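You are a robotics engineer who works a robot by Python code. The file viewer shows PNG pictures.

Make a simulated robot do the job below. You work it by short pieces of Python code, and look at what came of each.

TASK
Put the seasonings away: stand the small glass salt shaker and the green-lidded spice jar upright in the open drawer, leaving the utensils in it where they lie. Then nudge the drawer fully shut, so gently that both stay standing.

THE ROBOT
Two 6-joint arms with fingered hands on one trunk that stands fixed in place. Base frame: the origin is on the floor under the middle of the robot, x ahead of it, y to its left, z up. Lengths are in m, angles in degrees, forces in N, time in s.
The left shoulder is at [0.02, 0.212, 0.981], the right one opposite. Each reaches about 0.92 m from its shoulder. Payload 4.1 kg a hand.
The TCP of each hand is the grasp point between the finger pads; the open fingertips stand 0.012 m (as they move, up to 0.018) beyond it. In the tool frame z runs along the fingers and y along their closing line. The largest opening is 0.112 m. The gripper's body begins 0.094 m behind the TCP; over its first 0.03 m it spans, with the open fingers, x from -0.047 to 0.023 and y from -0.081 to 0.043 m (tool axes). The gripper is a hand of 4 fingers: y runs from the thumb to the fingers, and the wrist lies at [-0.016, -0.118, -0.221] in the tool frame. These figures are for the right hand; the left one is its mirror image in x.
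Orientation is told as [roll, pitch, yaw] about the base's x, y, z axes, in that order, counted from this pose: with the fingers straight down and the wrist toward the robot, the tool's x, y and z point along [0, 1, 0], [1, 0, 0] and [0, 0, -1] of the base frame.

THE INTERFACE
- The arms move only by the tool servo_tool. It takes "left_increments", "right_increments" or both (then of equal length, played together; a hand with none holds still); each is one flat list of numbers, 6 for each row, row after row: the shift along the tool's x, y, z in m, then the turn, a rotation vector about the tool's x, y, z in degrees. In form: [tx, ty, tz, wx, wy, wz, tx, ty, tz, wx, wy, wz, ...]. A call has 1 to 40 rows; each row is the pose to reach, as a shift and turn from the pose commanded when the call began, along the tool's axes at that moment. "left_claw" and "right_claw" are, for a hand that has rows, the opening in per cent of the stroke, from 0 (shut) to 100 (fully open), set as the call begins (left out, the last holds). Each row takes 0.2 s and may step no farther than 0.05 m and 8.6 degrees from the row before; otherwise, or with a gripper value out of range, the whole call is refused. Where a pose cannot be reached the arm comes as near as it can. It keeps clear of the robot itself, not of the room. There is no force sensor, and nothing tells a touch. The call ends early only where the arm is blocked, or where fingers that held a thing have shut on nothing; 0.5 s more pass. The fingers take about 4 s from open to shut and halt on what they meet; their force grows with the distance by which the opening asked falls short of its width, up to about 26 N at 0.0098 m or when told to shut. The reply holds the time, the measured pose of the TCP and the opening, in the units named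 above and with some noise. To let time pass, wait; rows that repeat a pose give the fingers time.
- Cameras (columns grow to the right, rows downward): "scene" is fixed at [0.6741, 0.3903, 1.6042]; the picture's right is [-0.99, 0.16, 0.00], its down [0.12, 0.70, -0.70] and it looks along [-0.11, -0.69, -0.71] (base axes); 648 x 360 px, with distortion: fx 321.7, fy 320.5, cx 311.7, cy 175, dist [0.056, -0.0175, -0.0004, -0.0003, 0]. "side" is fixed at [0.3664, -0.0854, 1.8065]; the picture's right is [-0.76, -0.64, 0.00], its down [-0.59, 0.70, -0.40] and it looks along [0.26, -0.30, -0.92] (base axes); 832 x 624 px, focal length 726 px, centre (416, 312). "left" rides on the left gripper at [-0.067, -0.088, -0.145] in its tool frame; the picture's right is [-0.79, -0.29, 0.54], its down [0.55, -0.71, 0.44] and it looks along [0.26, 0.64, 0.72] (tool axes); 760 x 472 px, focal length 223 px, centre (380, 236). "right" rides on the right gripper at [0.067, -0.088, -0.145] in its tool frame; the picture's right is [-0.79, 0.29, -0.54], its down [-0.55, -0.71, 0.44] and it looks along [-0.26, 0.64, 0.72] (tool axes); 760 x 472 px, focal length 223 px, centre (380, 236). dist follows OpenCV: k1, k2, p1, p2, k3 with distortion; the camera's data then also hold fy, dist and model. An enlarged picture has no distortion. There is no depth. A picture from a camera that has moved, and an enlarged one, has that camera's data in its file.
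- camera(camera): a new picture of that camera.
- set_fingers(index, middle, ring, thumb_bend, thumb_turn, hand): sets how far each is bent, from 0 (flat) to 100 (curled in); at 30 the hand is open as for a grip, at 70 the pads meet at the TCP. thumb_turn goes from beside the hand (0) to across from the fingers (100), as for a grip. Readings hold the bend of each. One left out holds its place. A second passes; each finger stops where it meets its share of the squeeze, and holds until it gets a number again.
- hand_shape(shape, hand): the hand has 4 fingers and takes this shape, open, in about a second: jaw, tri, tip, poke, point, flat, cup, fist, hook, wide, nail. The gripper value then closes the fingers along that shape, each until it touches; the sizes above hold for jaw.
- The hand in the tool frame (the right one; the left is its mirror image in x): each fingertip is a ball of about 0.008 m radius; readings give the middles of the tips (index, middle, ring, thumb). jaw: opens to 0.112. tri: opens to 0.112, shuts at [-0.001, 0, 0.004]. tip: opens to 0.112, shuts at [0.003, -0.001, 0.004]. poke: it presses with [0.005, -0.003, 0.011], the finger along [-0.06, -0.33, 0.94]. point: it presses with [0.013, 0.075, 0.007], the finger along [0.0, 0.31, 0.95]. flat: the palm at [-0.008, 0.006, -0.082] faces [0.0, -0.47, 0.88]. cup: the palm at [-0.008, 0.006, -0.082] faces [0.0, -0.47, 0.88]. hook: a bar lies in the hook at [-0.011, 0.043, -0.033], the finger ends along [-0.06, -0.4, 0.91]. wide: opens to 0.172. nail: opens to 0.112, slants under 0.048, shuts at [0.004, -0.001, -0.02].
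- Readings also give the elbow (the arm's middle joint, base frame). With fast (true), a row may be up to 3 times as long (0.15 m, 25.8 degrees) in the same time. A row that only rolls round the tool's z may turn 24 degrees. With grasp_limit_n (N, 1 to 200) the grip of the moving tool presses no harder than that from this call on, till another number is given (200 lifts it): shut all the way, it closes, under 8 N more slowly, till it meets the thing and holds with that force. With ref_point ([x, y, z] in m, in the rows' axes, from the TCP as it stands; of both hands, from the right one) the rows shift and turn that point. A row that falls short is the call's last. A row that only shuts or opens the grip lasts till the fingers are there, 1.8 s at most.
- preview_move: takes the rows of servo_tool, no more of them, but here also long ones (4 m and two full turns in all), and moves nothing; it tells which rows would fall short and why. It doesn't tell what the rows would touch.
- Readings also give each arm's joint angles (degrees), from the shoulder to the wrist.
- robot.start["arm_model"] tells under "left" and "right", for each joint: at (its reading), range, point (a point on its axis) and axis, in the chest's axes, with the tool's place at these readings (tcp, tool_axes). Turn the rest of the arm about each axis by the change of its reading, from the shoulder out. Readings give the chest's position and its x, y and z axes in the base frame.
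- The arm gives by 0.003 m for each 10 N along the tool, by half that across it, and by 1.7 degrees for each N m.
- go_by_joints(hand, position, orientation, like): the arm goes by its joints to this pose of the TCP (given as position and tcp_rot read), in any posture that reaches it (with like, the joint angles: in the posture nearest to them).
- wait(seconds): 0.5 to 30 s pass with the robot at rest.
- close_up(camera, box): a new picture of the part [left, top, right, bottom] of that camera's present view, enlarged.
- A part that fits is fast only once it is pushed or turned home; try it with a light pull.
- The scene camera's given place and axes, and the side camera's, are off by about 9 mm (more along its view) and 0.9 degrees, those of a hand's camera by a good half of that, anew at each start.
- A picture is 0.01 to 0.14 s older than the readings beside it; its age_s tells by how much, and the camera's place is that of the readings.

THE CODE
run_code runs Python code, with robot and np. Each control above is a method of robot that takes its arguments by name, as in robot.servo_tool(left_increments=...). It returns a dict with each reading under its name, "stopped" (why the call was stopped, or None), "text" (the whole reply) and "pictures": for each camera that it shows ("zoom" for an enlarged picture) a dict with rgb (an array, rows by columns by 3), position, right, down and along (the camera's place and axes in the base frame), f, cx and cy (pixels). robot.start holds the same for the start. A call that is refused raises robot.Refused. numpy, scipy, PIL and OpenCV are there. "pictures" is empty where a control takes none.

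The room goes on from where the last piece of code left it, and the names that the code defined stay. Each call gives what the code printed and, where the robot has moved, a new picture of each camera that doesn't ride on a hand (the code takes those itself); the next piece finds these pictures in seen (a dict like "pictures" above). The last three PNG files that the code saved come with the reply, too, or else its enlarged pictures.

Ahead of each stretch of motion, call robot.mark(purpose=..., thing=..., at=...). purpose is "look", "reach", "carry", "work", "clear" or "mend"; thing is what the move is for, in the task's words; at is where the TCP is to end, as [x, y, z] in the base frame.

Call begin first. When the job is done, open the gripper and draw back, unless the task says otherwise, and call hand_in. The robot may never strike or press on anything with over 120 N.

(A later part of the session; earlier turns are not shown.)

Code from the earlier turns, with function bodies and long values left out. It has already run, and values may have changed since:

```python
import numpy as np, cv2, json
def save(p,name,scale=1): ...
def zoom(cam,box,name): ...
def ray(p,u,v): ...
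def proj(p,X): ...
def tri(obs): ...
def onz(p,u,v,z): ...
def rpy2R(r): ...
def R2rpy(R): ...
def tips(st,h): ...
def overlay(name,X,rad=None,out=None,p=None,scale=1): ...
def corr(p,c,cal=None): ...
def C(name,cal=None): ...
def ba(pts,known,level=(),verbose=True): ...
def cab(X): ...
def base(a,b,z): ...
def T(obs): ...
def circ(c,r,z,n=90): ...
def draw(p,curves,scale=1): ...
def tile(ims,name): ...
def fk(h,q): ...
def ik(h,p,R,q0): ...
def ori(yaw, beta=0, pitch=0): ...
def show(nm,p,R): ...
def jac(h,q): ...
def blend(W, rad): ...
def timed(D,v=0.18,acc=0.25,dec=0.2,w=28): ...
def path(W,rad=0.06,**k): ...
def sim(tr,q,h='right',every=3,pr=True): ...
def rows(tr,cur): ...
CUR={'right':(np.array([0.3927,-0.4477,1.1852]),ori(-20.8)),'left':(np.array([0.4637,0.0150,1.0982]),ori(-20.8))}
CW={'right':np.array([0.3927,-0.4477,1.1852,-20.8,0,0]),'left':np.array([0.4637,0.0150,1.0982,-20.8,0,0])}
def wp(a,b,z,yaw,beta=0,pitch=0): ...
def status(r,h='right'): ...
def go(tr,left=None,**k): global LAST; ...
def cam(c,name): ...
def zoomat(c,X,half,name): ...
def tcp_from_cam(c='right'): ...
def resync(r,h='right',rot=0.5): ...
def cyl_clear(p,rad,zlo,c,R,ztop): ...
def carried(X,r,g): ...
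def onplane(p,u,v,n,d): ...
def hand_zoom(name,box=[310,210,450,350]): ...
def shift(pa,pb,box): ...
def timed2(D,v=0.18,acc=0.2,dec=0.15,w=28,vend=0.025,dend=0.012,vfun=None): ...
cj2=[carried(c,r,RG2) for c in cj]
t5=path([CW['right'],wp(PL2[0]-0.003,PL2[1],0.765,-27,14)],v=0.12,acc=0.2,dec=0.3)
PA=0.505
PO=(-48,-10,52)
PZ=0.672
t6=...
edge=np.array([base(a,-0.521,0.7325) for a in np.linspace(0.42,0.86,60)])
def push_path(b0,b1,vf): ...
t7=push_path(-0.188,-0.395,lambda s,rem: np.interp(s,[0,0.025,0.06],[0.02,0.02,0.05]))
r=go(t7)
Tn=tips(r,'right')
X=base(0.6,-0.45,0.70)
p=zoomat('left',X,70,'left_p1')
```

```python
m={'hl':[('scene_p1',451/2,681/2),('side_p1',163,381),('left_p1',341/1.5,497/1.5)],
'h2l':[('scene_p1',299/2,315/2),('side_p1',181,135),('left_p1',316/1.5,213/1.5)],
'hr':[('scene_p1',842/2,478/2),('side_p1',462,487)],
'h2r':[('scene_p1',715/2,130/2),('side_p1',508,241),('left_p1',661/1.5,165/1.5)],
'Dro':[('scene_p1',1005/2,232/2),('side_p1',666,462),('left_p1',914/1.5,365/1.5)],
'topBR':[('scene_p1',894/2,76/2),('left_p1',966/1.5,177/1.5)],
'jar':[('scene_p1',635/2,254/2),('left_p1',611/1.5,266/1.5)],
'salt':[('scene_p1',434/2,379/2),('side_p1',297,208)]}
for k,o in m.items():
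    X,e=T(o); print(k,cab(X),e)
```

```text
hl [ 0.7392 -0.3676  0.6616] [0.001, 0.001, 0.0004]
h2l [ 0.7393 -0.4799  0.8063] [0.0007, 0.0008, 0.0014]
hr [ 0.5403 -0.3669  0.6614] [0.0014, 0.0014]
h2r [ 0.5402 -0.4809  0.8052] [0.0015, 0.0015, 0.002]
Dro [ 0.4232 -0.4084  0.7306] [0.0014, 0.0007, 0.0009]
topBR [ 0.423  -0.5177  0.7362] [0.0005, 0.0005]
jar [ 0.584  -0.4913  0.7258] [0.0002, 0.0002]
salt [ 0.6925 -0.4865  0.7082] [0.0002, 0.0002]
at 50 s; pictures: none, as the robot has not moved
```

```python
t8=push_path(-0.395,-0.468,lambda s,rem: np.full_like(s,0.04)); print(len(t8))
r=go(t8)
X=base(0.62,-0.50,0.72)
p=zoomat('scene',X,40,'scene_p2'); draw(p,[],2).save('a.png')
p=zoomat('left',X,50,'left_p2'); draw(p,[],1.5).save('c.png')
```

```text
13
t 52.6 stopped None right [ 0.6393 -0.2545  0.673 ] cab [ 0.5056 -0.4667  0.673 ] err [0.0001 0.0015 0.001 ] rot err [ 0.08 -0.09  0.26] w 0.0001 [71.0, 72.0, 98.0, 70.0, 100.0] [[0.0052, 0.0036, 0.0043], [-0.0115, 0.0017, 0.0029], [-0.0273, -0.0227, -0.055], [-0.0001, -0.0082, 0.0036]] [-2.4, 88.4, 0.0, 89.3, -123.9, 104.7, 160.5]
at 53 s; pictures: scene, side, a.png, c.png
```

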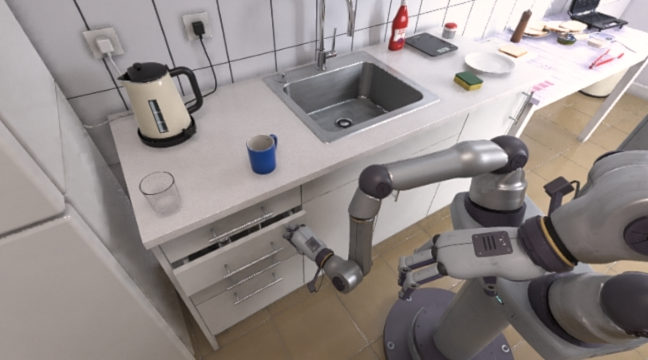

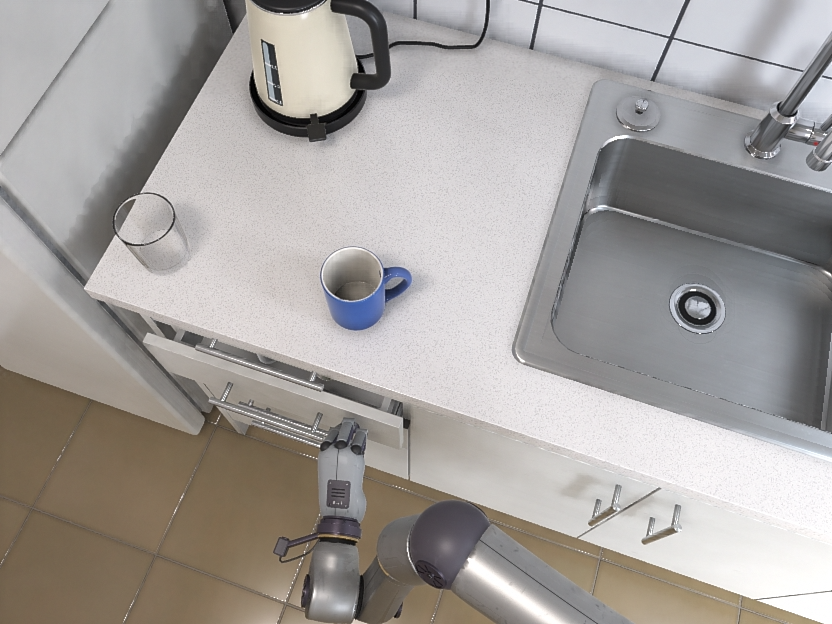

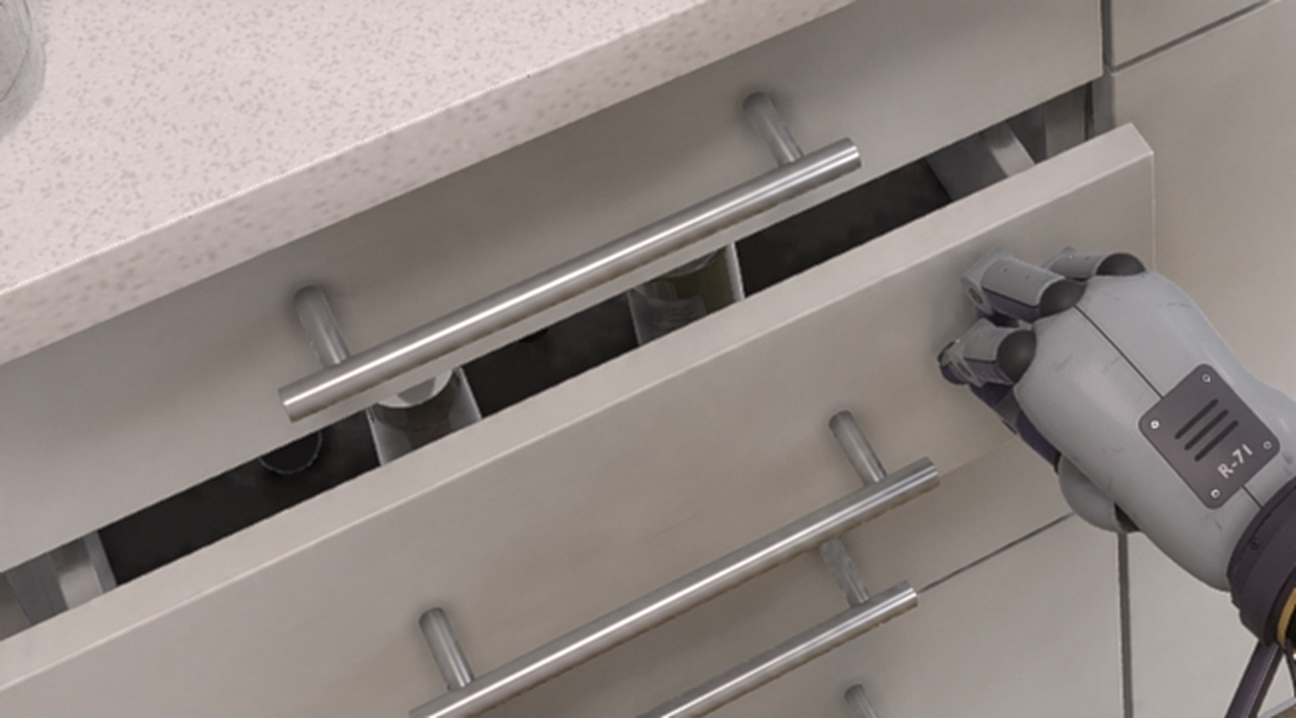

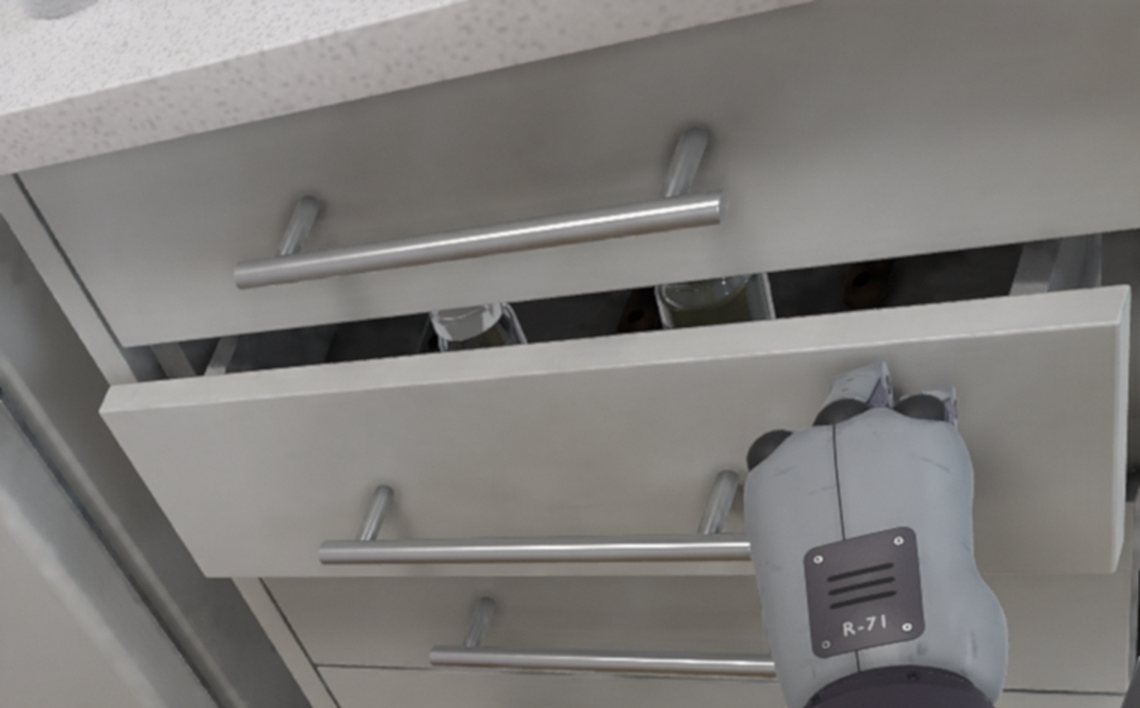

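```python
t9=push_path(-0.468,-0.511,lambda s,rem: np.interp(rem,[0,0.01,0.025],[0.01,0.01,0.02])); print(len(t9))
r=go(t9); print(cab(tips(r,'right')))
X=base(0.62,-0.50,0.72)
p=zoomat('scene',X,48,'scene_p3'); draw(p,[],2).save('a.png')
p=zoomat('side',base(0.44,-0.52,0.70),50,'side_p3'); draw(p,[]).save('b.png')
p=zoomat('left',X,55,'left_p3'); draw(p,[],1.5).save('c.png')
```

```text
17
t 56.0 stopped None right [ 0.655  -0.2913  0.6741] cab [ 0.5071 -0.5067  0.6741] err [0.0004 0.0048 0.0021] rot err [-0.03 -0.11  0.18] w 0.0001 [71.0, 73.0, 98.0, 70.0, 100.0] [[0.0059, 0.0027, 0.004], [-0.0111, 0.0004, 0.0017], [-0.0273, -0.0227, -0.055], [-0.0001, -0.0082, 0.0036]] [2.4, 87.0, 0.0, 87.8, -129.4, 102.7, 158.2]
[[ 0.5139 -0.51    0.6732]
 [ 0.4967 -0.5108  0.6746]
 [ 0.4691 -0.4566  0.6924]
 [ 0.5056 -0.5048  0.6655]]
at 56 s; pictures: scene, side, a.png, b.png, c.png
```

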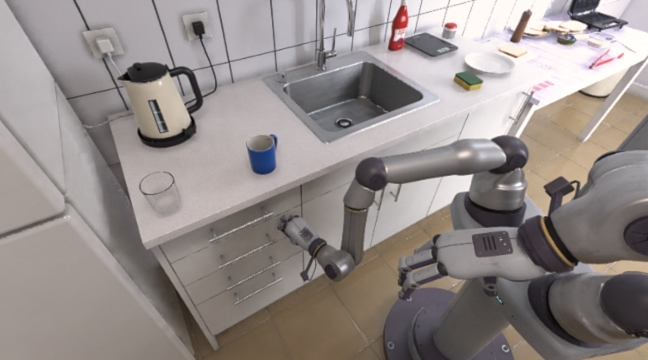

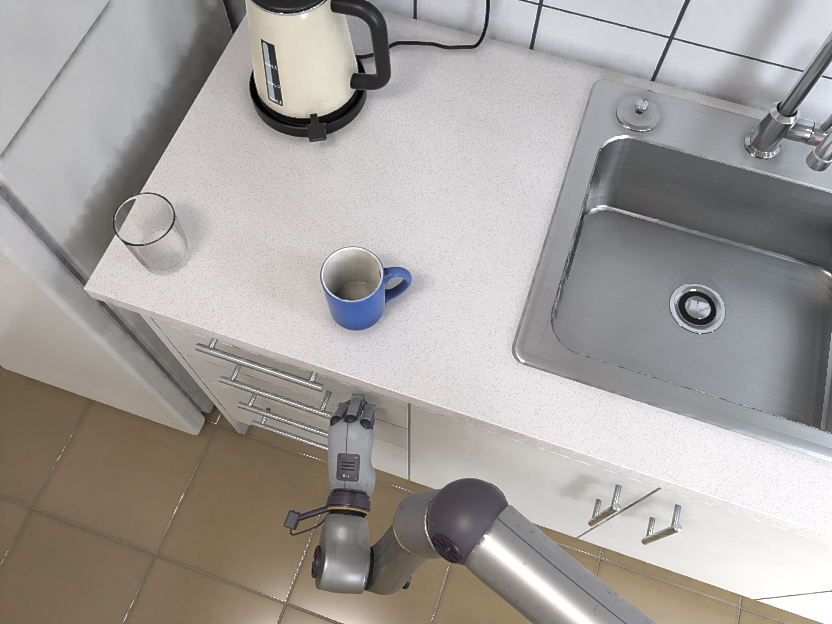

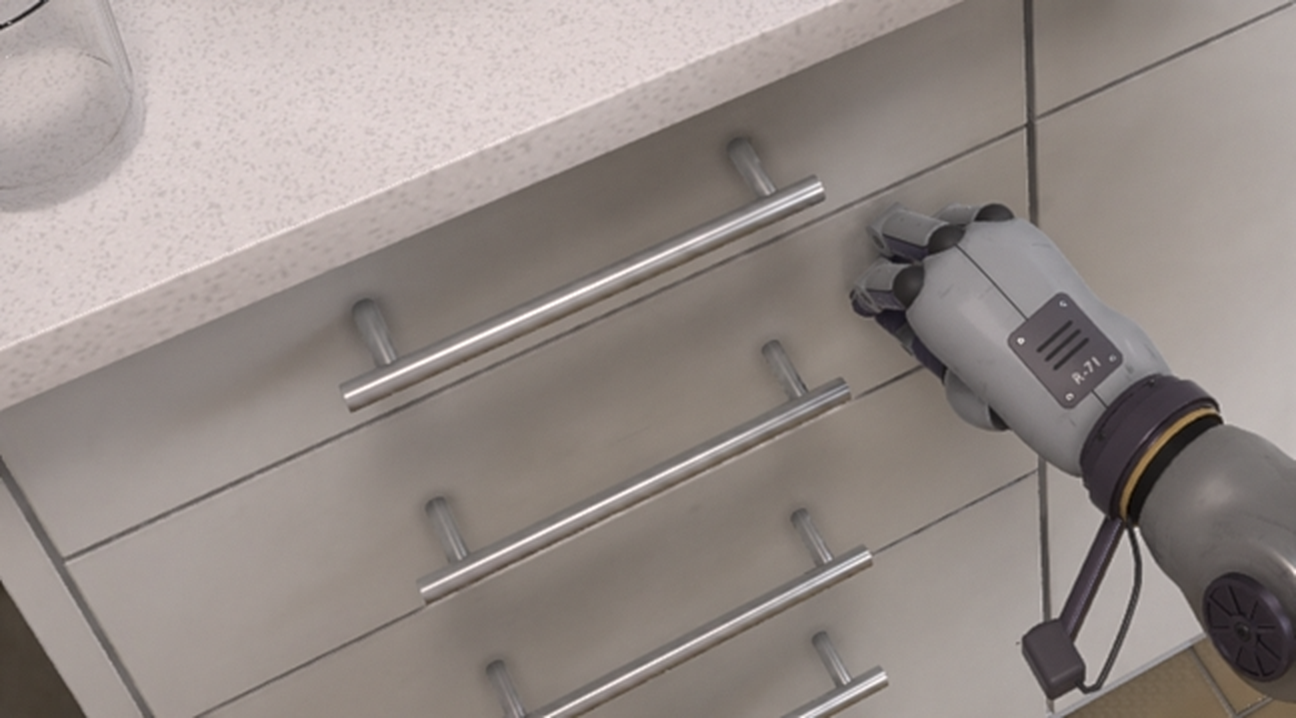

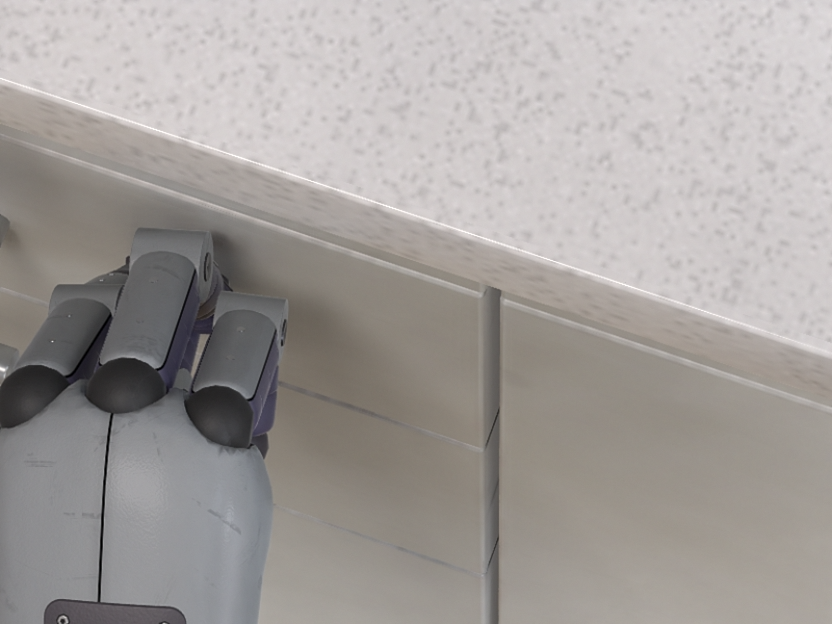

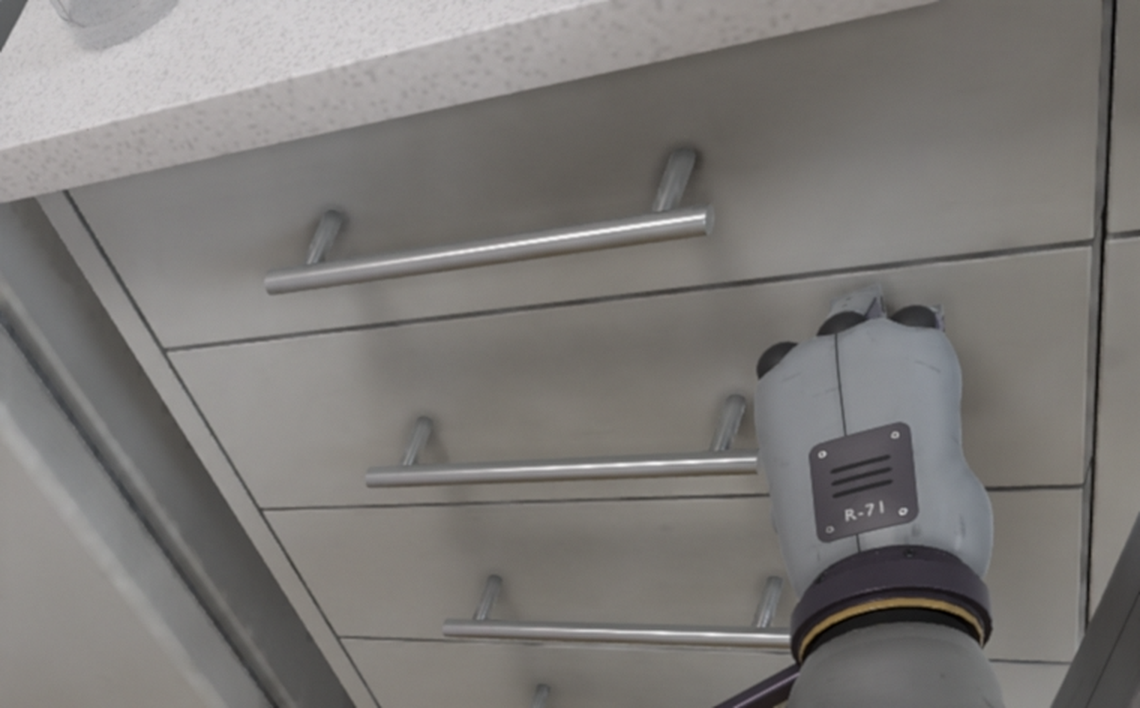

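```python
t10=path([CW['right'],wp(PA-0.003,-0.44,PZ+0.003,*PO),wp(PA-0.003,-0.33,0.73,-45,-10,42)],0.05,v=0.12,acc=0.2,dec=0.1)
sim(t10,r['right_joint angles'],every=5)
robot.mark(purpose='clear',thing='drawer',at=[float(x) for x in t10[-1][:3]])
r=go(t10,right_claw=100)
X=base(0.62,-0.50,0.70)
p=zoomat('scene',X,55,'scene_p4'); draw(p,[],2).save('a.png')
p=zoomat('side',X,110,'side_p4'); draw(p,[]).save('b.png')
cam('right','right_p4'); draw(C('right_p4'),[],1.5).save('c.png')
```

```text
0 [ 0.505 -0.507  0.672] [-48. -10.  52.] [   2.   87.    0.   88. -129.  103.  158.] e 0.0 dq 0.5 sv 0.395 [[0.34, -0.34, 0.88], [0.44, -0.27, 0.72]]
5 [ 0.502 -0.411  0.69 ] [-47. -10.  49.] [ -11.   85.    0.   96. -115.  104.  163.] e 0.0 dq 3.4 sv 0.411 [[0.35, -0.25, 0.91], [0.43, -0.18, 0.75]]
10 [ 0.502 -0.337  0.727] [-45. -10.  43.] [ -22.   79.    0.  103. -104.   97.  163.] e 0.0 dq 1.3 sv 0.413 [[0.35, -0.19, 0.98], [0.43, -0.11, 0.81]]
12 [ 0.502 -0.33   0.73 ] [-45. -10.  42.] [ -23.   79.    0.  104. -103.   96.  163.] e 0.0 dq 0.3 sv 0.412 [[0.35, -0.18, 0.98], [0.43, -0.11, 0.82]]
rows 13 max dq 3.4
t 58.9 stopped None right [ 0.5874 -0.13    0.7284] cab [ 0.5018 -0.3319  0.7284] err [ 0.0005 -0.0018 -0.0016] rot err [-0.04 -0.25 -0.27] w 0.1119 [30.0, 30.0, 94.0, 30.0, 97.0] [[0.0122, 0.0632, 0.0037], [-0.0109, 0.064, 0.0052], [-0.0275, -0.0209, -0.045], [-0.0004, -0.0651, 0.0016]] [-23.0, 78.9, 0.0, 103.3, -103.0, 96.4, 162.9]
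at 59 s; pictures: scene, side, a.png, b.png, c.png
```

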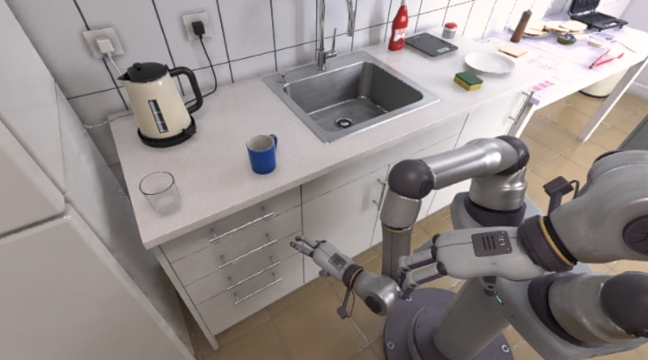

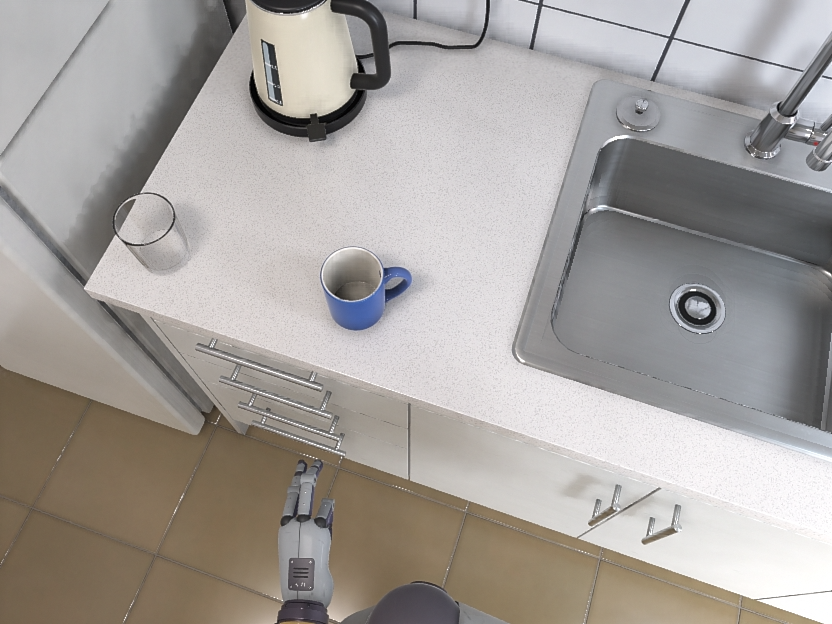

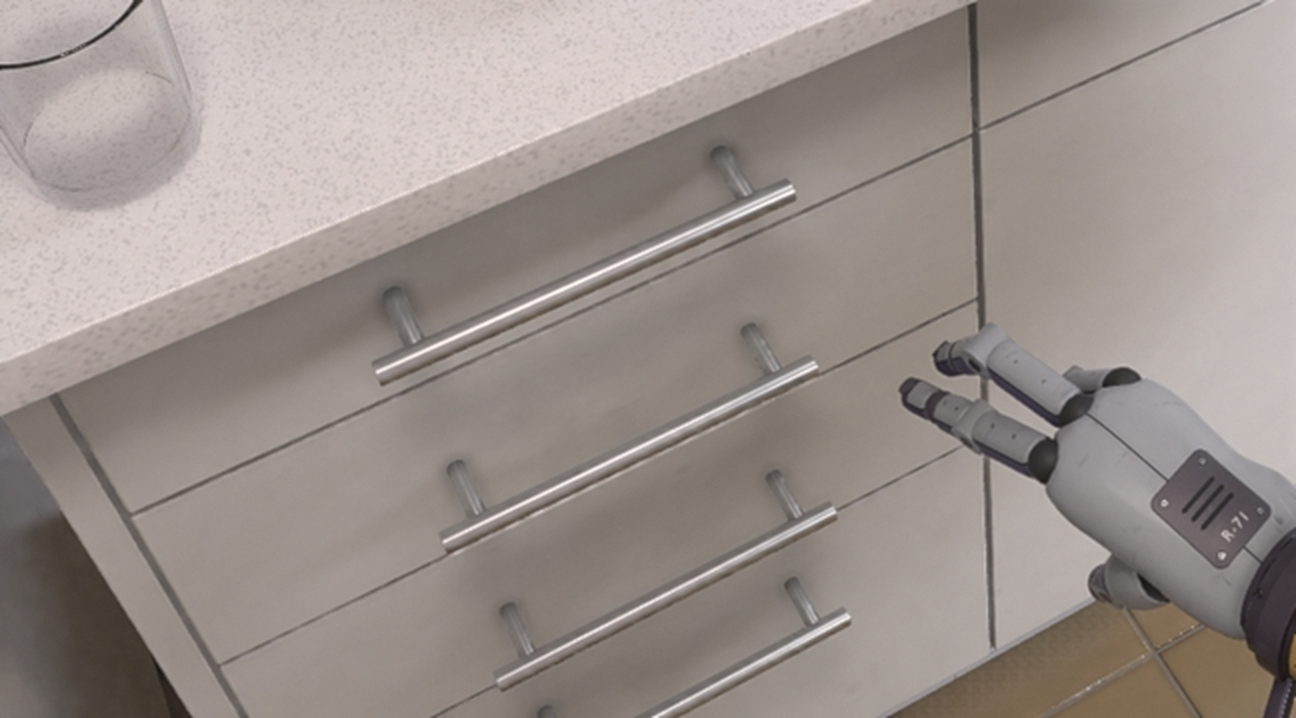

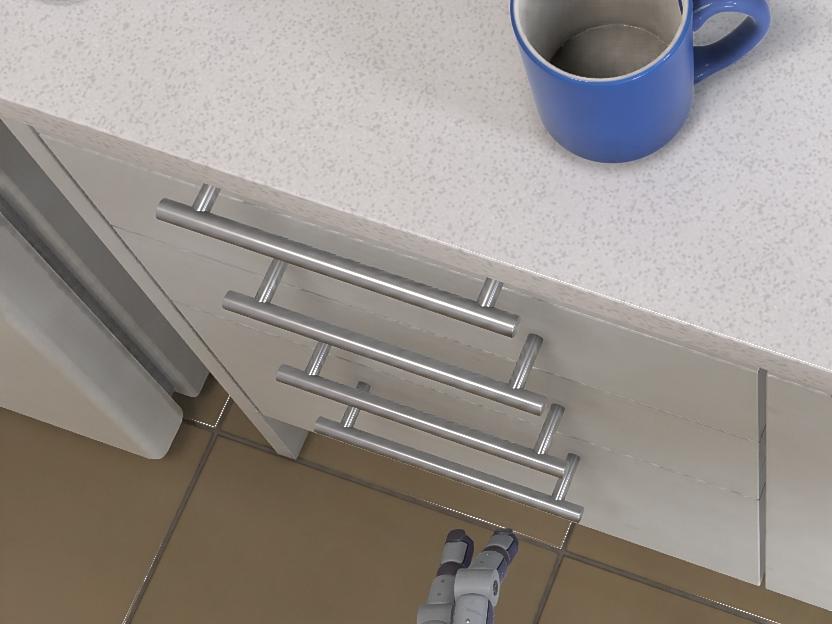

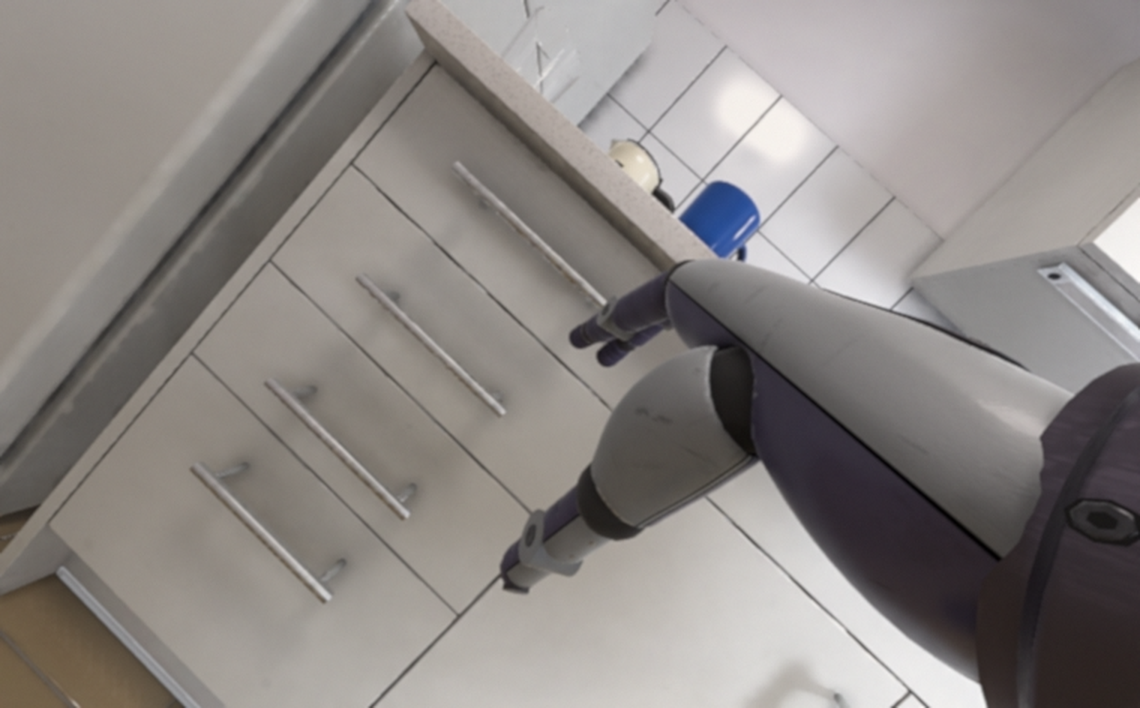

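Request:
hand_in()

```text
Handed in.
```

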